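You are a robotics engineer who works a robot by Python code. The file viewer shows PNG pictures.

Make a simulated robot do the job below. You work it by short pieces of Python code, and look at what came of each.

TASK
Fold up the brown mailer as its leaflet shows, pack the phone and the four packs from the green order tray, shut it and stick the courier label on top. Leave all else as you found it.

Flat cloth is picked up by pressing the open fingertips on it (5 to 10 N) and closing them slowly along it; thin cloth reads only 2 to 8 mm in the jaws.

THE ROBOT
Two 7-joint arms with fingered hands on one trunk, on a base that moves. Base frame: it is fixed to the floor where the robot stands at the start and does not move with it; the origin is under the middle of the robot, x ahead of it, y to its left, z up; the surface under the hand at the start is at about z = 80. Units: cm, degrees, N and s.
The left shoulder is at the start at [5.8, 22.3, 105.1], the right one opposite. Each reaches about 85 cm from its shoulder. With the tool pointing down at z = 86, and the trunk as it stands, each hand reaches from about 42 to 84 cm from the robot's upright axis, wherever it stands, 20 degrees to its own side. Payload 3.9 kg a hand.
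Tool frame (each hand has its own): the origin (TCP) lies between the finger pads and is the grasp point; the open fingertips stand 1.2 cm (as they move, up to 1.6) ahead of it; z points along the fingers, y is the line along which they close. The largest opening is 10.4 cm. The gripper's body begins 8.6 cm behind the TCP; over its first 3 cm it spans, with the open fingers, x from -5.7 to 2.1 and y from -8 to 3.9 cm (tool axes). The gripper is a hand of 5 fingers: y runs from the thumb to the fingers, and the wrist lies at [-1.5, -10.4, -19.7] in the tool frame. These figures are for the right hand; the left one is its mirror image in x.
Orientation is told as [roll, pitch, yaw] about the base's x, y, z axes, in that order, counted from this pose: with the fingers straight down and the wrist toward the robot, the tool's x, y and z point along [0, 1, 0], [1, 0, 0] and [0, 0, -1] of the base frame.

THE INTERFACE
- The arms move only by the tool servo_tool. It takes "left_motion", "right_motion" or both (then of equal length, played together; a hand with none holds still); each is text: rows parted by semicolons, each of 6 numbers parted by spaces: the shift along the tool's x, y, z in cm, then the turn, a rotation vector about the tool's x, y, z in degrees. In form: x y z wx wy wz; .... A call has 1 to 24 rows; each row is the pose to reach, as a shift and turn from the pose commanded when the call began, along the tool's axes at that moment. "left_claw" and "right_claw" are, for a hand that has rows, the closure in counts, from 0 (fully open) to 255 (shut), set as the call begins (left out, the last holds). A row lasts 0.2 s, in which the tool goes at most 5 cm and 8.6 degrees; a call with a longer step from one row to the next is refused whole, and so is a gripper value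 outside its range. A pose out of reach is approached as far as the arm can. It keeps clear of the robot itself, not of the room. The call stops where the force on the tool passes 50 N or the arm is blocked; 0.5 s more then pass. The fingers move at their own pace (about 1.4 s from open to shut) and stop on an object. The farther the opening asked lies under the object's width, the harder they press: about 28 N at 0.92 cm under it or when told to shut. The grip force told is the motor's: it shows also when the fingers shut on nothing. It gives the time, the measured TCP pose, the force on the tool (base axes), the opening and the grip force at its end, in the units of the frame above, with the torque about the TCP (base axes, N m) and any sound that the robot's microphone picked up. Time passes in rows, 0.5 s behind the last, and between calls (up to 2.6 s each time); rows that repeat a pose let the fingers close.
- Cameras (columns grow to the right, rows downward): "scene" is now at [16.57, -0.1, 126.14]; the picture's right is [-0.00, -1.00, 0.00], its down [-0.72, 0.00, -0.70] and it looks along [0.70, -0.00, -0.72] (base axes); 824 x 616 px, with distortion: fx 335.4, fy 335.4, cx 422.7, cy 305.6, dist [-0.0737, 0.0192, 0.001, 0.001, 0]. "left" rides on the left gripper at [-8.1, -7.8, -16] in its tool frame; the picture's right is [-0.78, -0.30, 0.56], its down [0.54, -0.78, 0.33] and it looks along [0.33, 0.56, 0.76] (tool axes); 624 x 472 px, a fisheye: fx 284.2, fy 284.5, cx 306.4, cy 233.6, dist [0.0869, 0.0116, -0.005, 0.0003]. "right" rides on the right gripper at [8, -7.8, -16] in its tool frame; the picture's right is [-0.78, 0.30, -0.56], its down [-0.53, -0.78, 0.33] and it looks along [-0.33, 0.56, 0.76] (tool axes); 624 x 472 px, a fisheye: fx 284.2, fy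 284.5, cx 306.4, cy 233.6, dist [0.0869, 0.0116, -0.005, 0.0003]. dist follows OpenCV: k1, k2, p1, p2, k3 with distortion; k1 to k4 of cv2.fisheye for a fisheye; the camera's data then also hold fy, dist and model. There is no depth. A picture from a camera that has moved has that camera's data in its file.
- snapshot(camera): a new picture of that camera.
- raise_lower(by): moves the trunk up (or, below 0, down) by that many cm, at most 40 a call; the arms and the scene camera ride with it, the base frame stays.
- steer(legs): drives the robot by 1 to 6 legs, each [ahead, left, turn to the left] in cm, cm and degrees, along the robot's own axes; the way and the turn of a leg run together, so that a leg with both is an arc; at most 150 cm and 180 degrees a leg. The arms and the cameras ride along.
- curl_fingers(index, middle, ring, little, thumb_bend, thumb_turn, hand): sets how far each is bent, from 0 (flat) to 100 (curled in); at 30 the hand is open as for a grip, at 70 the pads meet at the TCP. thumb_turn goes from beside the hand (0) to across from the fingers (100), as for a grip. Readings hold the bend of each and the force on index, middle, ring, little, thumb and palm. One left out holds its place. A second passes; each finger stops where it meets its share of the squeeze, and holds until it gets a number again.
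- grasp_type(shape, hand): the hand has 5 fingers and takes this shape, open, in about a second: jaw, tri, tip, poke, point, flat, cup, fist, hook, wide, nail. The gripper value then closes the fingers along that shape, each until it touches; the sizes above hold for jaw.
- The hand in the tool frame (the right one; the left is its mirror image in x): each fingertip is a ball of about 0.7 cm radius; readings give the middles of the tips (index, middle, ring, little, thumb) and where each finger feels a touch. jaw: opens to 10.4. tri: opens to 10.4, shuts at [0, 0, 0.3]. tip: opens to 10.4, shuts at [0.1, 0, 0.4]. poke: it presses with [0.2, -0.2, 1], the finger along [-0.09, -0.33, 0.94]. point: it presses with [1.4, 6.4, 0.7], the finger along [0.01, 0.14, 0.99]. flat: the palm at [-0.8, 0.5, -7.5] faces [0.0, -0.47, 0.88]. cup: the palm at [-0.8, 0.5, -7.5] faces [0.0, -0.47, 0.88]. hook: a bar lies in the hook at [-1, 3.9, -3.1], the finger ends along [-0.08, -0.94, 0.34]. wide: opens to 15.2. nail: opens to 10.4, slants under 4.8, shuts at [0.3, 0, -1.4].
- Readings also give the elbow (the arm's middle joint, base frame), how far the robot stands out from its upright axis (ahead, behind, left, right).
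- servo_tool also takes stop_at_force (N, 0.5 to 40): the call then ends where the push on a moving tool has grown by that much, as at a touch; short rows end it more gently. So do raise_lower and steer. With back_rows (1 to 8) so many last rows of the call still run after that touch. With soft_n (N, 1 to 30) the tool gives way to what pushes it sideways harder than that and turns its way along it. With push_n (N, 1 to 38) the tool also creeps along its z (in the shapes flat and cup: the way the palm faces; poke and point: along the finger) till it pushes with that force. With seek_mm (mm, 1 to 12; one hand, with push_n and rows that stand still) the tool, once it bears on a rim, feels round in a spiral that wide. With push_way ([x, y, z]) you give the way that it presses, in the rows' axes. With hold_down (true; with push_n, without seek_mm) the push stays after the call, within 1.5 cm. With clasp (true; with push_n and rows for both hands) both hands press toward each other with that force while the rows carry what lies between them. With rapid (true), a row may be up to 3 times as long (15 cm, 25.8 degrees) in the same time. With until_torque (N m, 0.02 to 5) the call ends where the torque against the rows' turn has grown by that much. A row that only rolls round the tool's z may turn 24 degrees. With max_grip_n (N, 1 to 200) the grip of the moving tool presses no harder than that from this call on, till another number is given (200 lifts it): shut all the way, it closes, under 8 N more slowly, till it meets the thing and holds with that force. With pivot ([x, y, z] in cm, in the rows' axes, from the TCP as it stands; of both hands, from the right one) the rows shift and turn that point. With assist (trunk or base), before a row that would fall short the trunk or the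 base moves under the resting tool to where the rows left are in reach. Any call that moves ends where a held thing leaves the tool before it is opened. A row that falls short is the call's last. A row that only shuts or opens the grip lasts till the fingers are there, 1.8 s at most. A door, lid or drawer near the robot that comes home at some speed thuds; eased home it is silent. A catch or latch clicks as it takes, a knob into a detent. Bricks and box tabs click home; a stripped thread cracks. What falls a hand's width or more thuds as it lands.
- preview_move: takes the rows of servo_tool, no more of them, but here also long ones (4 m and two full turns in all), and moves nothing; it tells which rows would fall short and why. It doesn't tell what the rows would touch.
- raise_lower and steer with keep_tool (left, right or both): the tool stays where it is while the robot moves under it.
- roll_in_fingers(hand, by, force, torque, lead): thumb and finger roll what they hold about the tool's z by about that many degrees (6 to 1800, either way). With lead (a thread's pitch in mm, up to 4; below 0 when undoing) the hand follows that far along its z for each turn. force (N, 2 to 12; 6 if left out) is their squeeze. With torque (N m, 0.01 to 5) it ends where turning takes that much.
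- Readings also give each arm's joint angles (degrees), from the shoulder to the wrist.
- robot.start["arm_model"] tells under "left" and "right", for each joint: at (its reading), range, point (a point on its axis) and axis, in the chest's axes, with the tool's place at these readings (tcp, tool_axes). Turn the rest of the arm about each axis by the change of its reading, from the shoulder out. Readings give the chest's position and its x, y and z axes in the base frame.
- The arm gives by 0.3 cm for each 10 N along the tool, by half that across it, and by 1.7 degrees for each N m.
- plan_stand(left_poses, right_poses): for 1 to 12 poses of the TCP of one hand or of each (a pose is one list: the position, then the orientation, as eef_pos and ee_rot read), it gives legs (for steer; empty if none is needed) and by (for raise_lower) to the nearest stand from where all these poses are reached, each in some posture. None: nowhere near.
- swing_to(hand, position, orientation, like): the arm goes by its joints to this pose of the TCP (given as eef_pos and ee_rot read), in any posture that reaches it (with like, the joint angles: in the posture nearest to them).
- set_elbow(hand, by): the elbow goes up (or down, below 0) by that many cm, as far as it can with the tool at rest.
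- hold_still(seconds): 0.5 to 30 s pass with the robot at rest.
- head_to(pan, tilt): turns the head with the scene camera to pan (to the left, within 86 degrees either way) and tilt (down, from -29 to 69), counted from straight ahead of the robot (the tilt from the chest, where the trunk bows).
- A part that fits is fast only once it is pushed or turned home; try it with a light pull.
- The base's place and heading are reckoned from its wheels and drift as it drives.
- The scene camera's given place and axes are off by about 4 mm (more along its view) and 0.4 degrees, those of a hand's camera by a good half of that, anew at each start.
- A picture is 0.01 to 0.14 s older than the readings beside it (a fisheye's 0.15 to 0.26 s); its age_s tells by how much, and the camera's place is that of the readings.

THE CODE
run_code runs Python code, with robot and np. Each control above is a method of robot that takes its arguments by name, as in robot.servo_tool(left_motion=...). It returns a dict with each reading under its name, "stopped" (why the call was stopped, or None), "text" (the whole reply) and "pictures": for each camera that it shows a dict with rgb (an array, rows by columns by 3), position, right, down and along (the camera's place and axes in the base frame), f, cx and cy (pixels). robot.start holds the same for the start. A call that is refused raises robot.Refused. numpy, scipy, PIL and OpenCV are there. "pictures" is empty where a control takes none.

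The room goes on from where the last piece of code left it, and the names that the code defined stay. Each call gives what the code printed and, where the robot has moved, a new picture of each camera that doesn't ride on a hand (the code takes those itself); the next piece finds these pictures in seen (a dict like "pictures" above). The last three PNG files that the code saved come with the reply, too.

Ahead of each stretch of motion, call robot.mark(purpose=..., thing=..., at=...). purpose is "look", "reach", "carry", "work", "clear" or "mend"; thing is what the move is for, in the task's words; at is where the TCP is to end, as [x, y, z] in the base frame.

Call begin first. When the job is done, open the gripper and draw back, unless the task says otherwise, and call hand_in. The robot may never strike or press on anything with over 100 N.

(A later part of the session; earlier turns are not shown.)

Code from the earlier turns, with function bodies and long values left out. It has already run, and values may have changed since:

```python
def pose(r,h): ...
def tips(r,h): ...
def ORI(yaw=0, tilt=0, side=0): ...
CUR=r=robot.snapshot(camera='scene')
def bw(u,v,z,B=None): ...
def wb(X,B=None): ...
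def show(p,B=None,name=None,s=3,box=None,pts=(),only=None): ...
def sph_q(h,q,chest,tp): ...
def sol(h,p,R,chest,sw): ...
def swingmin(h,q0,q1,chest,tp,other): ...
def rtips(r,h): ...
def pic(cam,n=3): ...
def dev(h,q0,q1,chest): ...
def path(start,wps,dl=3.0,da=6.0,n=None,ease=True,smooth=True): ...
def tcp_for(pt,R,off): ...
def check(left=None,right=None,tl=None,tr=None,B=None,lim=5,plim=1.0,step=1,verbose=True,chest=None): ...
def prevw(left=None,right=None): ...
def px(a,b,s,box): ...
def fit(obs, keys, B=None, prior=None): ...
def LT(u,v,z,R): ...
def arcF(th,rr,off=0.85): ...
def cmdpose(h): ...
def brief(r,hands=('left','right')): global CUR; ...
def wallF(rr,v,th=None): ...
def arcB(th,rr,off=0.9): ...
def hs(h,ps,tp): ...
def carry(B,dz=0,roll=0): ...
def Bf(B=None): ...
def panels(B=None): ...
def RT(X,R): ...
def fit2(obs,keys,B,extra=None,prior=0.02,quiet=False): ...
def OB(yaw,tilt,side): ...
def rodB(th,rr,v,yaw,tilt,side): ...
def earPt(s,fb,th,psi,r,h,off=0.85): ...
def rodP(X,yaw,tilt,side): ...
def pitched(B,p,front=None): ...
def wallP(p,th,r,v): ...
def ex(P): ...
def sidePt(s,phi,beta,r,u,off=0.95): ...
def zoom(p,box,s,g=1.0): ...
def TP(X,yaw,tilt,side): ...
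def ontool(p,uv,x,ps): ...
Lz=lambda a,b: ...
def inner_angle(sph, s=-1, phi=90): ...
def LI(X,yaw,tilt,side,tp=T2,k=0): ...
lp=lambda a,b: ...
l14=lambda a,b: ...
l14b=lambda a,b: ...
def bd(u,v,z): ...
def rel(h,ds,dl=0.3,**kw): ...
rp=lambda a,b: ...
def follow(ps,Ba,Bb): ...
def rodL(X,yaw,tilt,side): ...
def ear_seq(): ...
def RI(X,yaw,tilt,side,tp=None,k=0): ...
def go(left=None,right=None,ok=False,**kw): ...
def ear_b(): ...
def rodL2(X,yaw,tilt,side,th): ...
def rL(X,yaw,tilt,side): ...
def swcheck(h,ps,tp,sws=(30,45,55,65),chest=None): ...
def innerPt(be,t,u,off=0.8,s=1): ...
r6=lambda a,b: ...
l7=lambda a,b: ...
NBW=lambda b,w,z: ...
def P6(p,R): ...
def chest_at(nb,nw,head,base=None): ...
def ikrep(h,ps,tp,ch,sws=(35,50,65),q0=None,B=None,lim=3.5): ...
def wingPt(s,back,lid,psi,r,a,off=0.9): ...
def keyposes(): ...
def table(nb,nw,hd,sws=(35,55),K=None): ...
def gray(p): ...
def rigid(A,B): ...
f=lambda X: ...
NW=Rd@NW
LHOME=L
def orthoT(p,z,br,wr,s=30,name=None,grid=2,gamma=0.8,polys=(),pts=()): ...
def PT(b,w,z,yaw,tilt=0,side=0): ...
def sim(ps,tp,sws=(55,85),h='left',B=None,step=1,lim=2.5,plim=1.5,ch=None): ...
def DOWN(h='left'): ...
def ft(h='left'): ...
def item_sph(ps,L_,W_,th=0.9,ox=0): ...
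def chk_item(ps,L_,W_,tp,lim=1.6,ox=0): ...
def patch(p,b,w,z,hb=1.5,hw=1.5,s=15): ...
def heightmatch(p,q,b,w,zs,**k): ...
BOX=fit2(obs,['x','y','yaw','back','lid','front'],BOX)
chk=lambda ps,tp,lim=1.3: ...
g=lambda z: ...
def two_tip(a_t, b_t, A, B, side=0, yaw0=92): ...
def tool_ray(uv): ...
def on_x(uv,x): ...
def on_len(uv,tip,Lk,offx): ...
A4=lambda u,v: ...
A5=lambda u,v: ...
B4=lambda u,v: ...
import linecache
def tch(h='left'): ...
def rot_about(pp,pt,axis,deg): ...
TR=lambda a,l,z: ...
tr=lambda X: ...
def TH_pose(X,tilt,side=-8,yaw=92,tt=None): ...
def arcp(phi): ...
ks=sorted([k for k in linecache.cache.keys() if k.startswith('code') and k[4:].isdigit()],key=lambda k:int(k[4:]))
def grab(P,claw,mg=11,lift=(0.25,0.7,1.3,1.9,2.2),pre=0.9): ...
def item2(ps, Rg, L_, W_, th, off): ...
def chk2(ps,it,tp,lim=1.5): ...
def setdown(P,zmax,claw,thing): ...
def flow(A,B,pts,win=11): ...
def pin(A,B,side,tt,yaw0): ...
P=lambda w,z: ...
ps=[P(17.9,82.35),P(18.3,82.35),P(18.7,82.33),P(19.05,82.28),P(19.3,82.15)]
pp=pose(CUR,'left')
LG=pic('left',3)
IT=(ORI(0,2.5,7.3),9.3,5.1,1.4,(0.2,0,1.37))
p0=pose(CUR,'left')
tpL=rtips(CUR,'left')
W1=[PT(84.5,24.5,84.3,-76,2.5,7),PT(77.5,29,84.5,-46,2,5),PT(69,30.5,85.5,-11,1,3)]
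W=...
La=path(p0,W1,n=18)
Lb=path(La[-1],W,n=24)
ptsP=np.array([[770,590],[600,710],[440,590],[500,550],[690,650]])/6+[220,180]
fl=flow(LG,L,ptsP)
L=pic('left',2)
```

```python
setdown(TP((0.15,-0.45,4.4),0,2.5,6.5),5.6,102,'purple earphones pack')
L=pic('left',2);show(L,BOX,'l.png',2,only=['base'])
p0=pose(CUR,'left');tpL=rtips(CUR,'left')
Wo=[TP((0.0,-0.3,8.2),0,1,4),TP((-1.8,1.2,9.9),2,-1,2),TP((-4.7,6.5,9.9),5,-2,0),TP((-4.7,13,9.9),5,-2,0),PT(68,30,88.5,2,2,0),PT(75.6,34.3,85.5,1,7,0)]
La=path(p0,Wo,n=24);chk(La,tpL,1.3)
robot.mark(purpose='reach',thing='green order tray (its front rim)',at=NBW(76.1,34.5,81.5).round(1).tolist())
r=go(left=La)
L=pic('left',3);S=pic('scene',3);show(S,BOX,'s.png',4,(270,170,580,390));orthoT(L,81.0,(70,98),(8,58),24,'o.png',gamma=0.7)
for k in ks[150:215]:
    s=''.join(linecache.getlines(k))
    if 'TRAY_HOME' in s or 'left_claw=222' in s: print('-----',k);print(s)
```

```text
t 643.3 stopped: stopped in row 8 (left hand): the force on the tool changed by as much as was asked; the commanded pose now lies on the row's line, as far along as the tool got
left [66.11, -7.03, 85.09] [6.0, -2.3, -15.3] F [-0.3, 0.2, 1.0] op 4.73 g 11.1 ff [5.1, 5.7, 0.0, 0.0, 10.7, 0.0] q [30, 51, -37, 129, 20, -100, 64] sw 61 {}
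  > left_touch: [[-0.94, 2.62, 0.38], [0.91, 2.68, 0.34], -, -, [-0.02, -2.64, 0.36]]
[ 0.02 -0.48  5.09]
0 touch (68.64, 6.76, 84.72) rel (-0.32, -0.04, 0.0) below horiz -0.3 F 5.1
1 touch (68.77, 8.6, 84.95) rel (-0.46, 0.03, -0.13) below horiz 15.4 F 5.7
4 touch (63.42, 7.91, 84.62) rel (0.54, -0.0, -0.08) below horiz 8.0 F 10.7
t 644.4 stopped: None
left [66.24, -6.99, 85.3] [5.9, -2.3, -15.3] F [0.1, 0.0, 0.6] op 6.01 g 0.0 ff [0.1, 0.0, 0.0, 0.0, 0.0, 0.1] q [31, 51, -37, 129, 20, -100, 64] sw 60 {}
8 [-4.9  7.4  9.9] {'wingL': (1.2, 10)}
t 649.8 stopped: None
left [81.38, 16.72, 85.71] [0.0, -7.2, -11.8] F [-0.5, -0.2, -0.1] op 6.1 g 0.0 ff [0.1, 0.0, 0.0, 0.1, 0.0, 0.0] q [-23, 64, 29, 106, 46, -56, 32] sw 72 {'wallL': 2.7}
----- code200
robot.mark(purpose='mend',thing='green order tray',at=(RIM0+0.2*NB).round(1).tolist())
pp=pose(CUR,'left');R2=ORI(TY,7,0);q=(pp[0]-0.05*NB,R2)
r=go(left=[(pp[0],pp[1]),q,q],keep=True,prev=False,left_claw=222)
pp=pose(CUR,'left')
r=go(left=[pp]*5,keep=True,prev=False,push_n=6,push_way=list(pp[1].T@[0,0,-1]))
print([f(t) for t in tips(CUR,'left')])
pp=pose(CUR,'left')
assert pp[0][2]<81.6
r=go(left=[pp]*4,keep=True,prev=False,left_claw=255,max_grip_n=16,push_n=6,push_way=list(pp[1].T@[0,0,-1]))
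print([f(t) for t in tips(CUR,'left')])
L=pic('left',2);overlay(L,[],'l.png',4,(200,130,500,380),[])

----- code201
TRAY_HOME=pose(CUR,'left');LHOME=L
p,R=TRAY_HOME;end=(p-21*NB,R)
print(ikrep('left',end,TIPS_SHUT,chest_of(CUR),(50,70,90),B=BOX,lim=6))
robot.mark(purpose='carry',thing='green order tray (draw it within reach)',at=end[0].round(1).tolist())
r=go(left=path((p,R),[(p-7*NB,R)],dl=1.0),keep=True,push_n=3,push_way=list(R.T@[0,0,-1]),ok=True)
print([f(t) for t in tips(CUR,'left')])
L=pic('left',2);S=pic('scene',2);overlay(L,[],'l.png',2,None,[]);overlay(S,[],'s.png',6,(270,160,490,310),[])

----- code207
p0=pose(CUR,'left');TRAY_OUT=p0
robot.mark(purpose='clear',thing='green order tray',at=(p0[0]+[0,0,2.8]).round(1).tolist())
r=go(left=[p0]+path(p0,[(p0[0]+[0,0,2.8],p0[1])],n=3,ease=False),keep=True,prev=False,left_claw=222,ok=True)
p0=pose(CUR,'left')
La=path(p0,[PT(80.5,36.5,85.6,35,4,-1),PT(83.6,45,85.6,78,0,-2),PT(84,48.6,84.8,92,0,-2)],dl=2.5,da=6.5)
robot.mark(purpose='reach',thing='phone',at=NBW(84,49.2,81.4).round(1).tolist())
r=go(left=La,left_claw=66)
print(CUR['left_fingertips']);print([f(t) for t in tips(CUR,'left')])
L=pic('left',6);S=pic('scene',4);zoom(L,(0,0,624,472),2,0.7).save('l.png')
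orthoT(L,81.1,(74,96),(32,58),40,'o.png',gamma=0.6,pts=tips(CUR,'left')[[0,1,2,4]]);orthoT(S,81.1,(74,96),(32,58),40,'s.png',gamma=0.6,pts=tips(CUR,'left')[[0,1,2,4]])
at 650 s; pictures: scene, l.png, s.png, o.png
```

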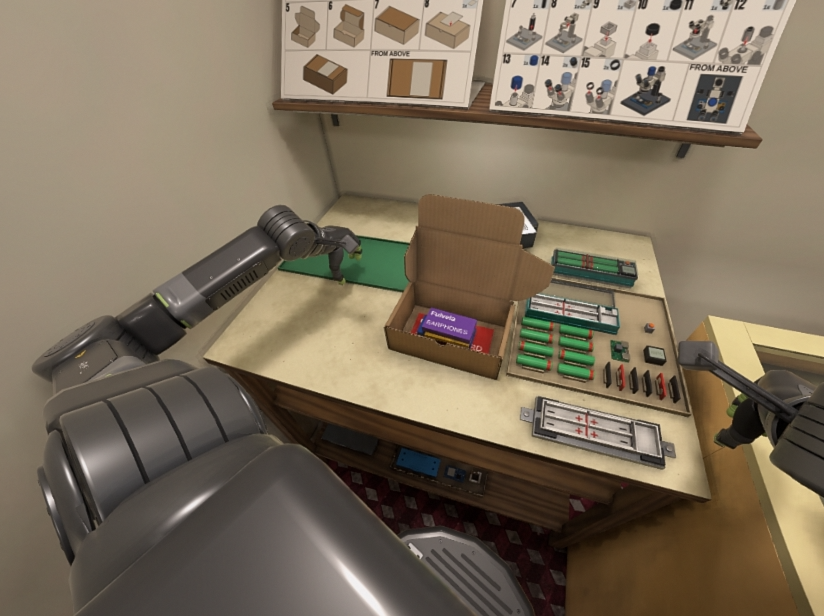

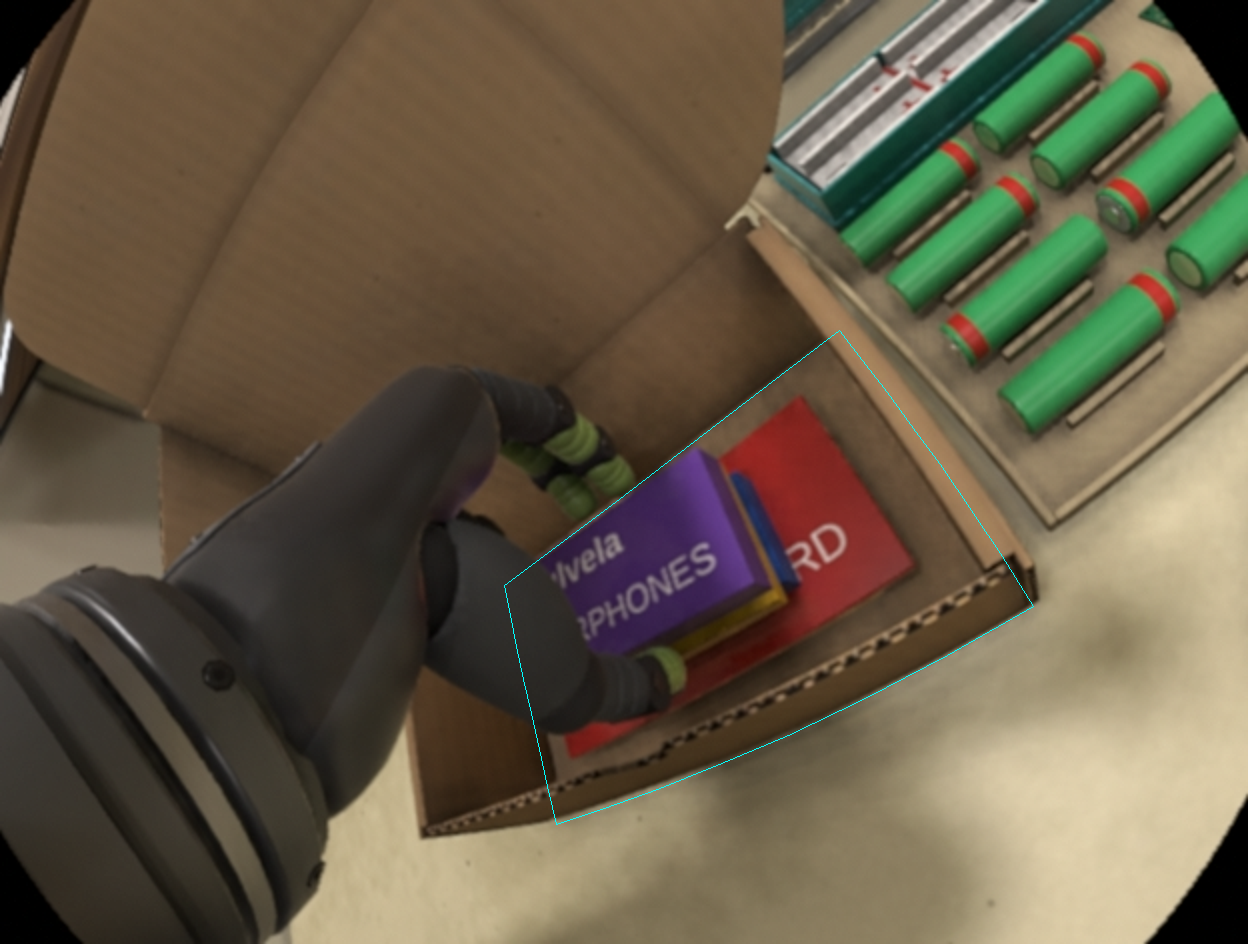

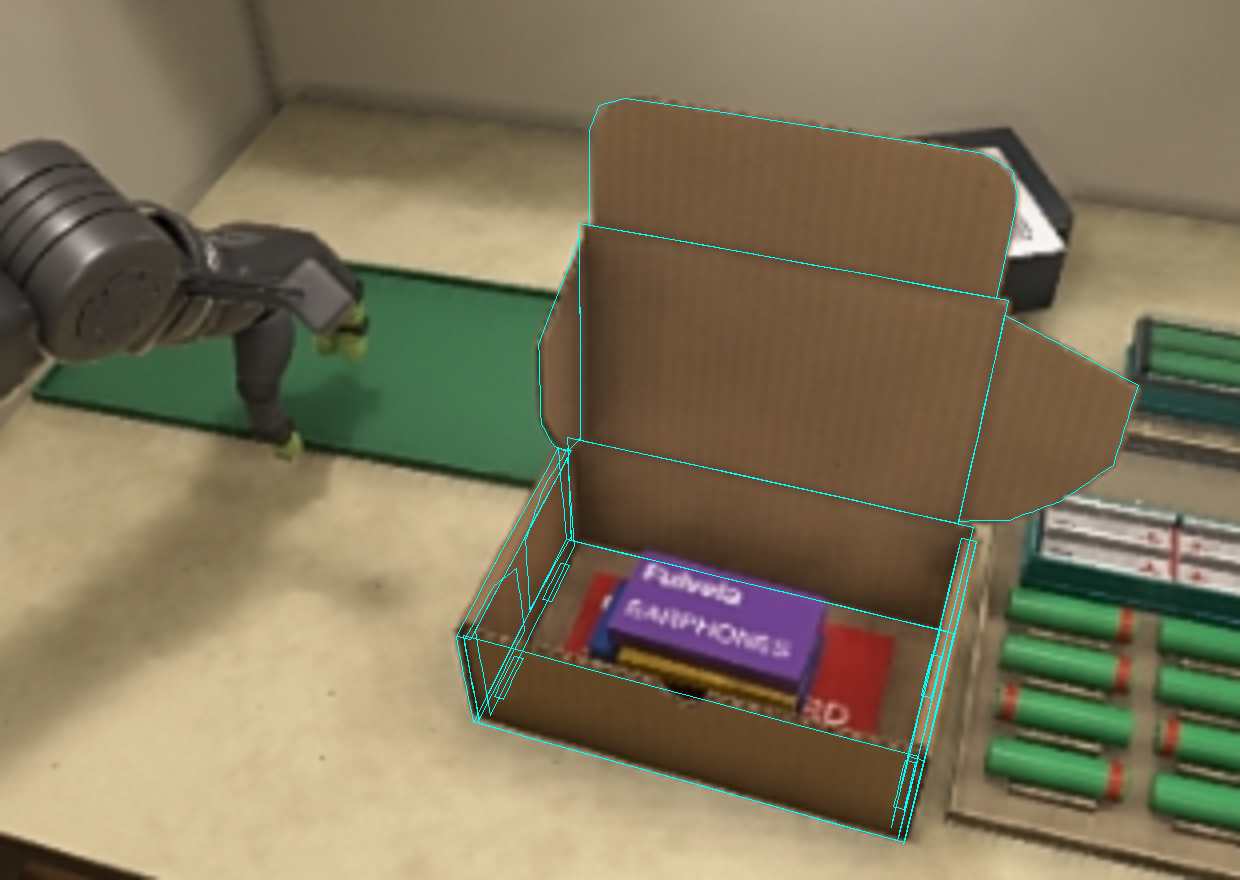

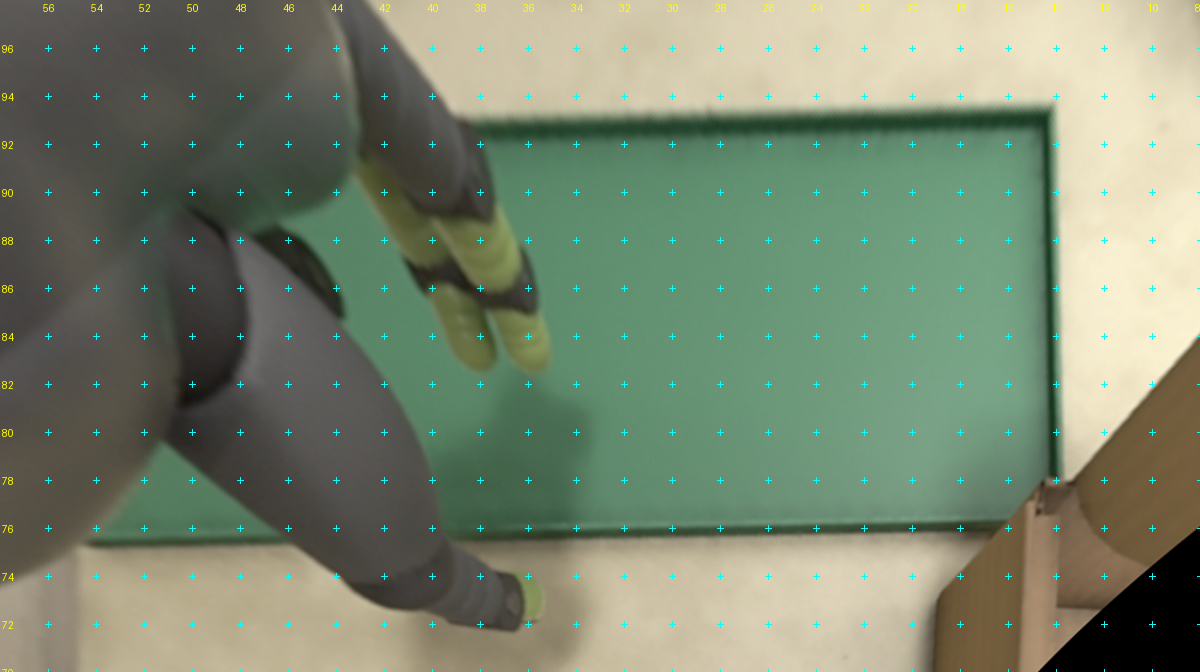

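```python
r=robot.grasp_type(shape='jaw',hand='left');brief(r,['left'])
P=PT(76.15,34.0,81.5,1.1,7,0)
r=go(left=path(pose(CUR,'left'),[(P[0]+[0,0,1.2],P[1])],n=6),left_claw=205)
r=go(left=path(pose(CUR,'left'),[(P[0]-[0,0,0.4],P[1])],n=6,ease=False),stop_at_force=3.0);ft();tch()
pp=pose(CUR,'left');assert pp[0][2]<81.8
r=go(left=[pp]*4,keep=True,prev=False,left_claw=255,max_grip_n=14,push_n=4,push_way=DOWN());ft();tch()
L=pic('left',2);zoom(L,(220,180,440,380),5,0.7).save('l.png')
```

```text
t 650.7 stopped: None
left [81.34, 16.92, 85.73] [0.0, -7.2, -11.8] F [0.7, -0.3, 0.2] op 10.36 g 0.1 ff [0.0, 0.0, 0.0, 0.1, 0.0, 0.0] q [-24, 64, 29, 106, 46, -56, 32] sw 72 {'wallL': 2.7}
t 652.5 stopped: None
left [81.88, 16.01, 82.57] [0.0, -7.2, -11.8] F [0.4, -0.1, 0.8] op 2.02 g 0.1 ff [0.0, 0.1, 0.0, 0.0, 0.0, 0.0] q [-19, 64, 21, 103, 43, -53, 34] sw 74 {'table': 1.2}
t 654.4 stopped: stopped in row 6 (left hand): the force on the tool changed by as much as was asked; the commanded pose now lies on the row's line, as far along as the tool got
left [81.82, 16.31, 81.57] [0.0, -7.1, -11.8] F [0.4, -0.3, 0.9] op 2.01 g 0.1 ff [0.0, 0.1, 0.1, 0.0, 0.9, 0.1] q [-19, 63, 20, 102, 42, -51, 34] sw 74 {'table': 0.2}
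  > left_touch: [-, -, -, -, [-0.39, -2.19, 1.17]]
[(77.97, 33.44, 81.38), (77.86, 35.17, 81.35), (77.92, 36.84, 81.8), (77.9, 38.33, 83.01), (74.45, 33.98, 80.96)]
4 touch (74.18, 33.59, 80.14) rel (-0.27, -0.38, -0.82) below horiz 60.1 F 0.9
t 656.5 stopped: None
left [81.77, 16.37, 81.41] [0.2, -7.2, -12.0] F [-1.11, 0.46, 3.83] op 0.01 g 14.1 ff [5.9, 3.4, 4.3, 0.1, 13.5, 0.0] q [-19, 63, 20, 102, 42, -51, 33] sw 74 {'table': 0.4}
  > left_touch: [[-0.65, 0.12, 0.44], [1.15, 0.1, 0.46], [2.73, 0.09, 0.38], -, [-0.01, -0.18, 0.4]]
[(76.76, 33.35, 81.12), (76.69, 35.21, 81.17), (76.52, 36.81, 81.34), (76.32, 38.4, 82.59), (75.39, 34.12, 81.15)]
0 touch (76.32, 33.42, 80.99) rel (-0.44, 0.06, -0.14) below horiz 17.0 F 5.9
1 touch (76.28, 35.22, 80.97) rel (-0.41, 0.0, -0.2) below horiz 26.4 F 3.4
2 touch (76.24, 36.8, 81.05) rel (-0.29, -0.01, -0.29) below horiz 45.2 F 4.3
4 touch (76.01, 34.05, 80.99) rel (0.62, -0.06, -0.15) below horiz 14.0 F 13.5
at 657 s; pictures: scene, l.png
```

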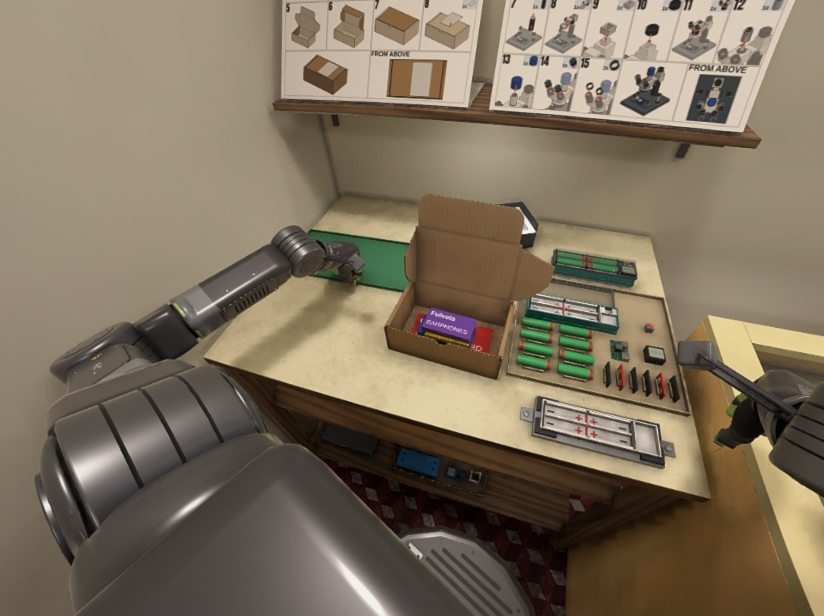

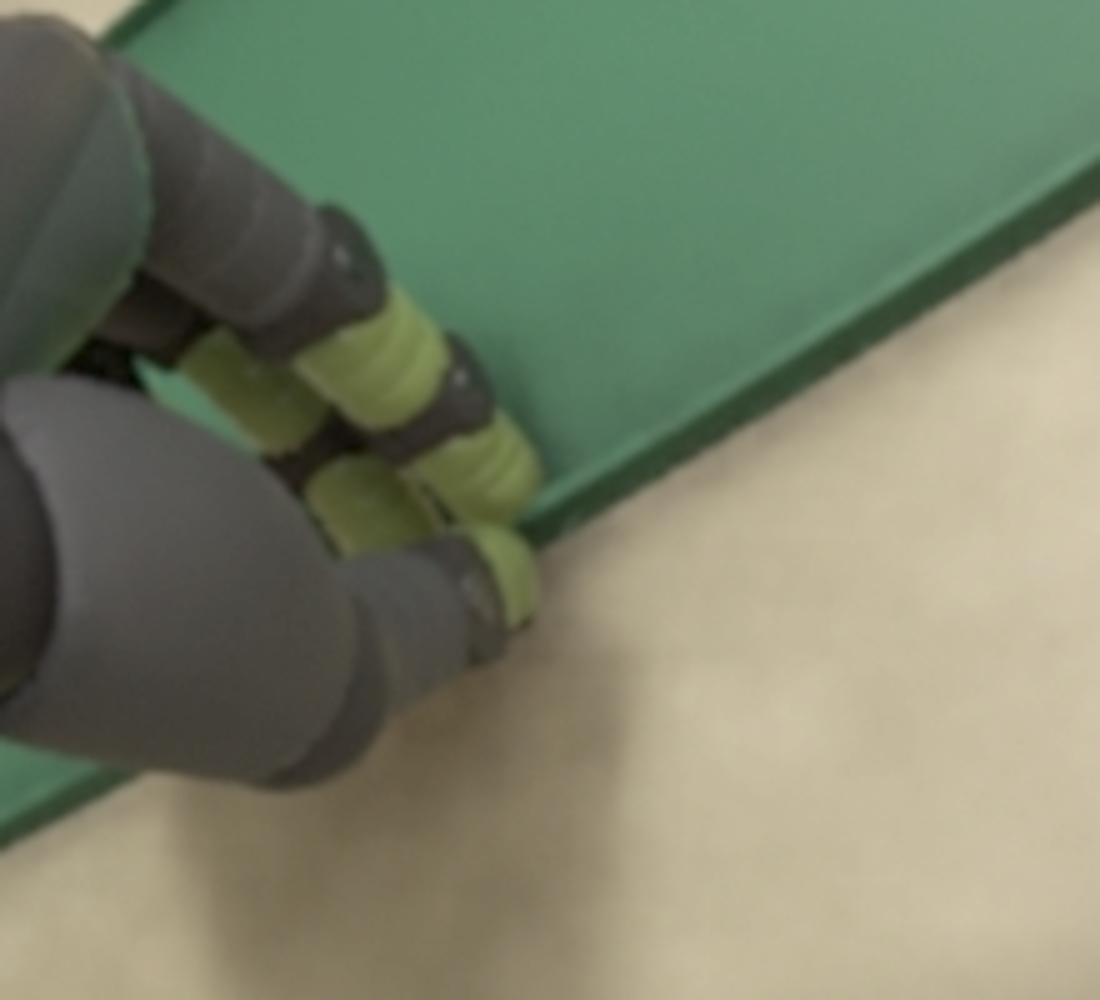

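```python
p,R=pose(CUR,'left');print(f(p))
e1=PT(89,32.9,p[2],0.3,7,0)
robot.mark(purpose='carry',thing='green order tray (back to its place)',at=NBW(96.9,32.6,81.4).round(1).tolist())
r=go(left=path((p,R),[e1],n=14),keep=True,push_n=3,push_way=DOWN(),ok=True);ft();tch()
L=pic('left',3);S=pic('scene',3);orthoT(L,81.0,(84,116),(-4,58),20,'o.png',gamma=0.7);zoom(S,(270,170,580,330),4.5,0.8).save('s.png')
orthoT(LHOME,81.0,(84,116),(-4,58),20,'l.png',gamma=0.7)
```

```text
(76.14, 34.06, 81.41)
t 659.9 stopped: None
left [94.24, 12.34, 81.34] [0.1, -6.5, -12.3] F [-2.5, 0.5, 3.8] op 0.0 g 13.9 ff [8.4, 2.9, 0.7, 0.0, 13.8, 0.1] q [28, 57, -11, 70, 45, -52, 16] sw 59 {'table': 0.3}
  > left_touch: [[-0.79, 0.19, 0.39], [0.99, -0.13, 0.41], [2.71, -0.33, 0.36], -, [0.01, -0.18, 0.37]]
[(89.81, 32.18, 81.05), (89.63, 33.95, 81.13), (89.36, 35.7, 81.34), (89.42, 37.23, 82.5), (88.55, 32.85, 81.0)]
0 touch (89.43, 32.11, 80.97) rel (-0.37, -0.07, -0.07) below horiz 10.8 F 8.4
1 touch (89.1, 33.88, 80.92) rel (-0.53, -0.06, -0.21) below horiz 21.6 F 2.9
2 touch (88.88, 35.6, 80.95) rel (-0.48, -0.09, -0.39) below horiz 38.4 F 0.7
4 touch (89.06, 32.9, 80.95) rel (0.51, 0.05, -0.05) below horiz 5.9 F 13.8
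at 660 s; pictures: scene, o.png, s.png, l.png
```

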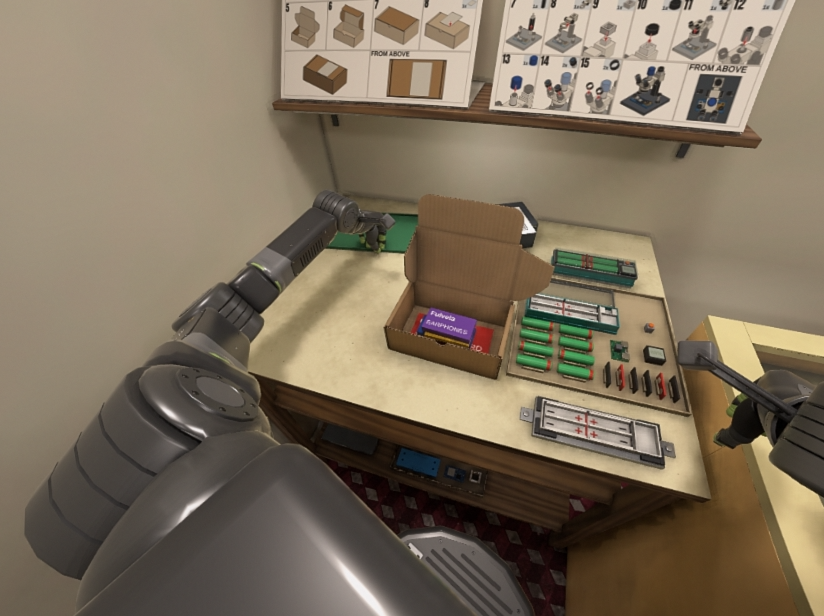

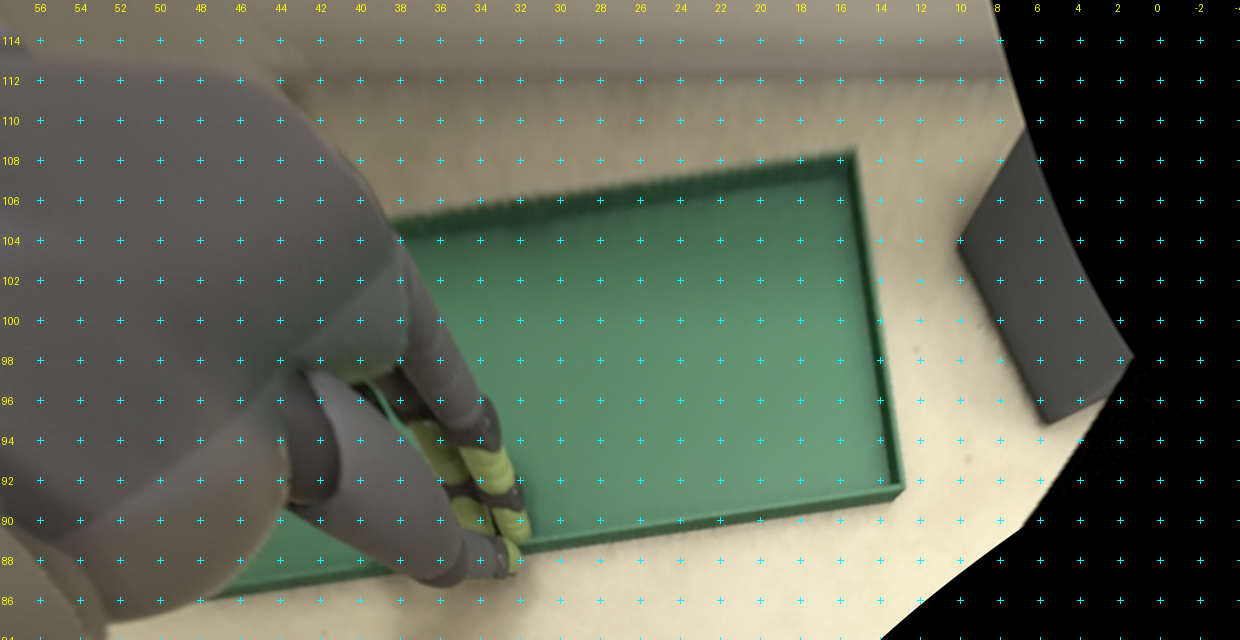

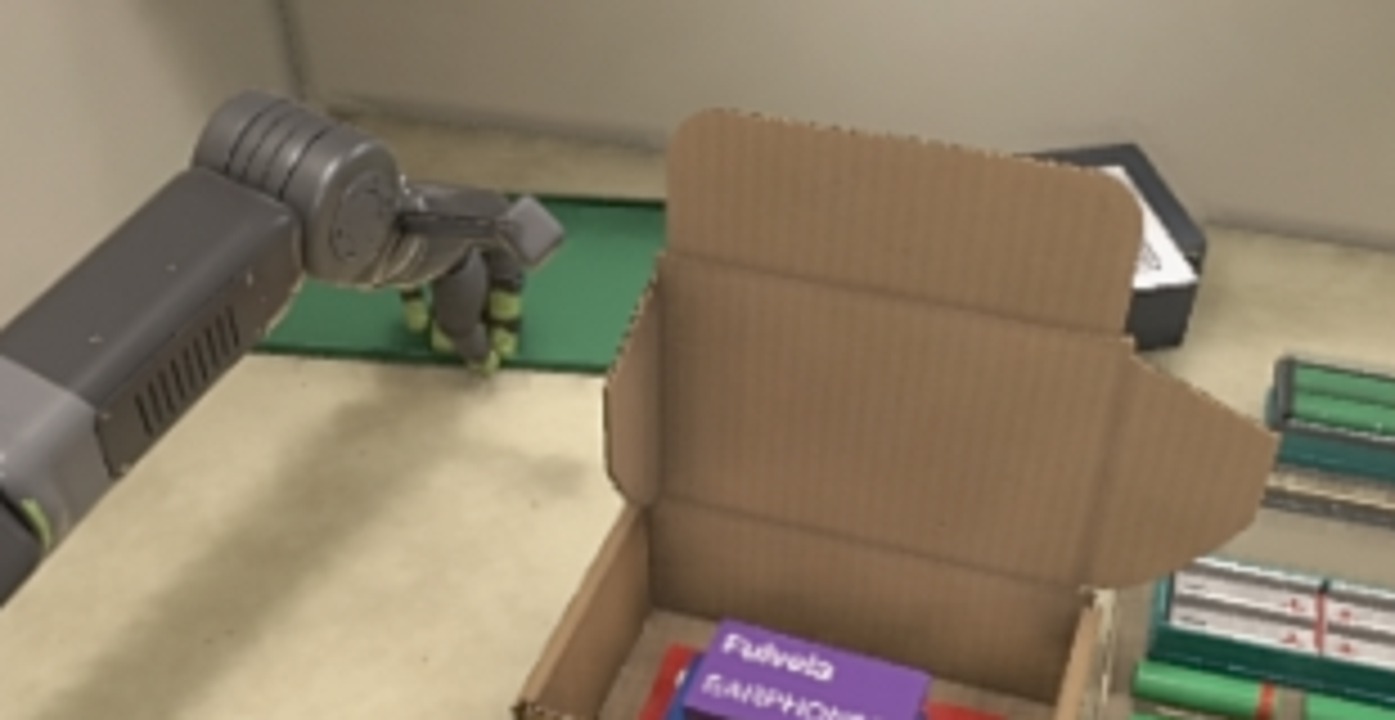

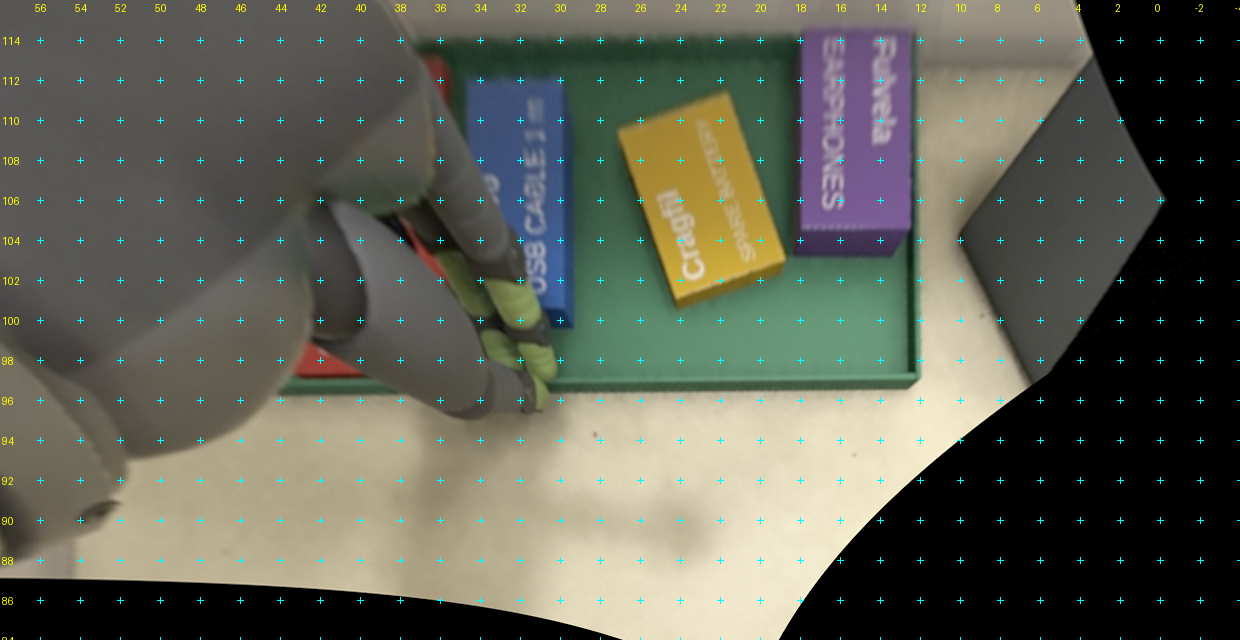

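```python
p,R=pose(CUR,'left')
e1=PT(91,33.0,p[2]+0.08,-11,7,0)
r=go(left=path((p,R),[e1],n=8),keep=True,ok=True);ft();tch()
L=pic('left',3);orthoT(L,81.0,(84,116),(-4,58),20,'o.png',gamma=0.7)
```

```text
t 662.0 stopped: None
left [96.04, 12.15, 81.47] [-0.2, -7.1, -23.5] F [-1.5, 0.9, 2.4] op 0.0 g 13.8 ff [9.5, 1.6, 0.0, 0.1, 13.2, 0.1] q [35, 55, -12, 59, 59, -50, -8] sw 56 {'table': 0.4}
  > left_touch: [[-0.69, 0.37, 0.46], [0.91, -0.19, 0.33], -, -, [-0.04, -0.19, 0.35]]
[(91.61, 32.4, 81.1), (91.48, 33.99, 81.27), (91.29, 35.77, 81.56), (92.05, 37.33, 82.61), (90.35, 33.19, 81.13)]
0 touch (91.28, 32.35, 81.06) rel (-0.33, -0.05, -0.04) below horiz 6.6 F 9.5
1 touch (91.02, 34.03, 81.12) rel (-0.47, 0.04, -0.16) below horiz 18.7 F 1.6
4 touch (90.84, 33.09, 81.1) rel (0.49, -0.09, -0.03) below horiz 3.3 F 13.2
at 662 s; pictures: scene, o.png
```

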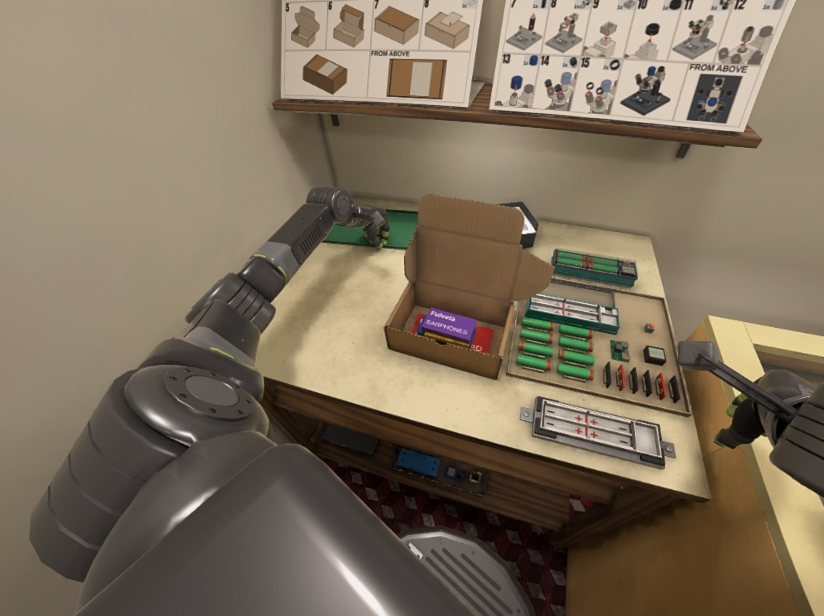

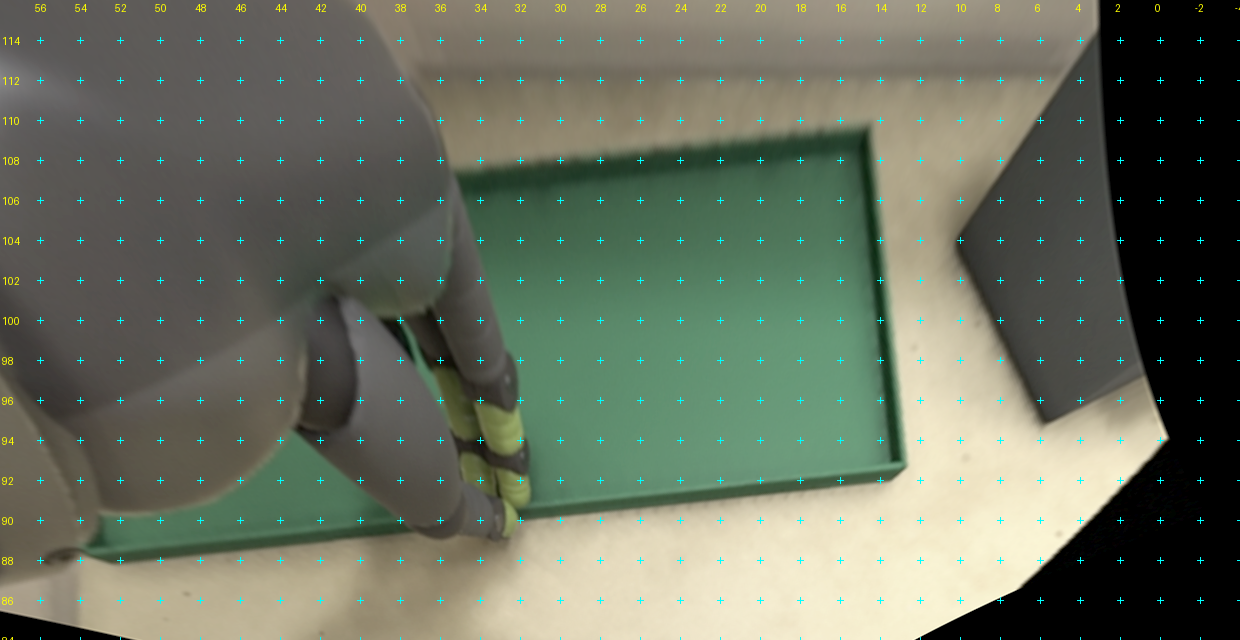

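```python
p,R=pose(CUR,'left')
e1=PT(96.5,32.4,p[2],-11,7,0)
r=go(left=path((p,R),[e1],n=12,ease=False),keep=True,stop_at_force=3.5);ft();tch()
L=pic('left',3);orthoT(L,81.0,(84,116),(-4,58),20,'o.png',gamma=0.7)
```

```text
t 665.0 stopped: None
left [101.18, 10.22, 81.52] [0.2, -7.0, -23.8] F [-1.8, 0.6, 2.8] op 0.0 g 12.5 ff [6.3, 0.7, 0.2, 0.0, 8.7, 0.0] q [56, 46, -17, 32, 57, -48, -25] sw 42 {'table': 0.4}
  > left_touch: [[-0.63, 0.23, 0.47], [0.94, -0.11, 0.54], -, -, [0.08, -0.16, 0.53]]
[(96.94, 31.75, 81.26), (97.24, 33.38, 81.3), (97.05, 34.98, 81.49), (97.51, 36.57, 82.69), (95.83, 32.5, 81.1)]
0 touch (96.59, 31.69, 81.08) rel (-0.35, -0.06, -0.18) below horiz 27.2 F 6.3
1 touch (96.57, 33.29, 80.97) rel (-0.67, -0.08, -0.32) below horiz 25.4 F 0.7
4 touch (96.36, 32.46, 80.97) rel (0.52, -0.04, -0.13) below horiz 13.7 F 8.7
at 665 s; pictures: scene, o.png
```

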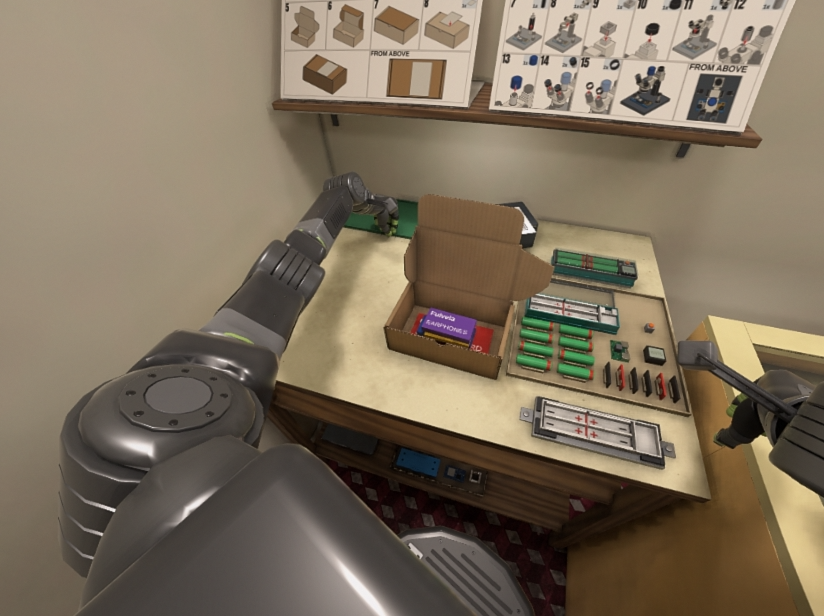

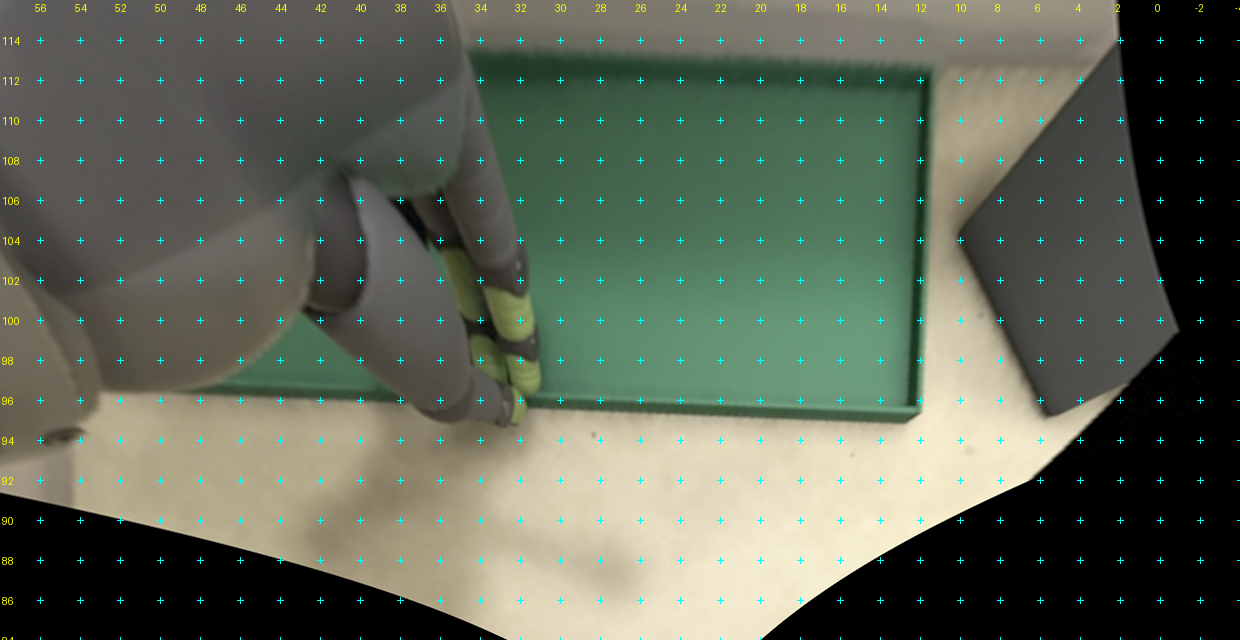

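```python
p,R=pose(CUR,'left')
r=go(left=path((p,R),[PT(97.1,32.4,p[2],-5,7,0)],n=4,ease=False),keep=True,stop_at_force=3.0);ft()
p0=pose(CUR,'left')
robot.mark(purpose='clear',thing='green order tray',at=NBW(90,32,88).round(1).tolist())
r=go(left=[p0,p0]+path(p0,[(p0[0]+[0,0,2.5],p0[1]),PT(90,32,88,-3,7,0)],n=6,ease=False),keep=True,prev=False,left_claw=205,ok=True)
L=pic('left',4);orthoT(L,81.0,(84,116),(-4,58),20,'o.png',gamma=0.7);zoom(L,(0,0,624,472),2,0.7).save('l.png');LT_=L
```

```text
t 666.4 stopped: None
left [101.86, 10.06, 81.57] [0.1, -6.9, -18.2] F [-2.8, -0.6, 4.0] op 0.0 g 4.9 ff [2.1, 0.4, 1.2, 0.0, 6.4, 0.1] q [58, 45, -19, 31, 52, -46, -16] sw 42 {'table': 0.4}
  > left_touch: [[-0.51, -0.01, 0.46], [1.22, -0.07, 0.44], [2.66, -0.21, 0.61], -, [0.09, -0.33, 0.44]]
[(97.6, 31.78, 81.2), (97.84, 33.44, 81.34), (97.49, 35.02, 81.54), (97.71, 36.65, 82.75), (96.2, 32.5, 81.16)]
t 669.9 stopped: None
left [94.98, 11.21, 87.84] [0.1, -7.3, -15.7] F [0.7, 0.3, -0.4] op 1.92 g 0.2 ff [0.0, 0.0, 0.1, 0.0, 0.0, 0.1] q [35, 60, -13, 72, 50, -58, 12] sw 57 {}
at 670 s; pictures: scene, o.png, l.png
```

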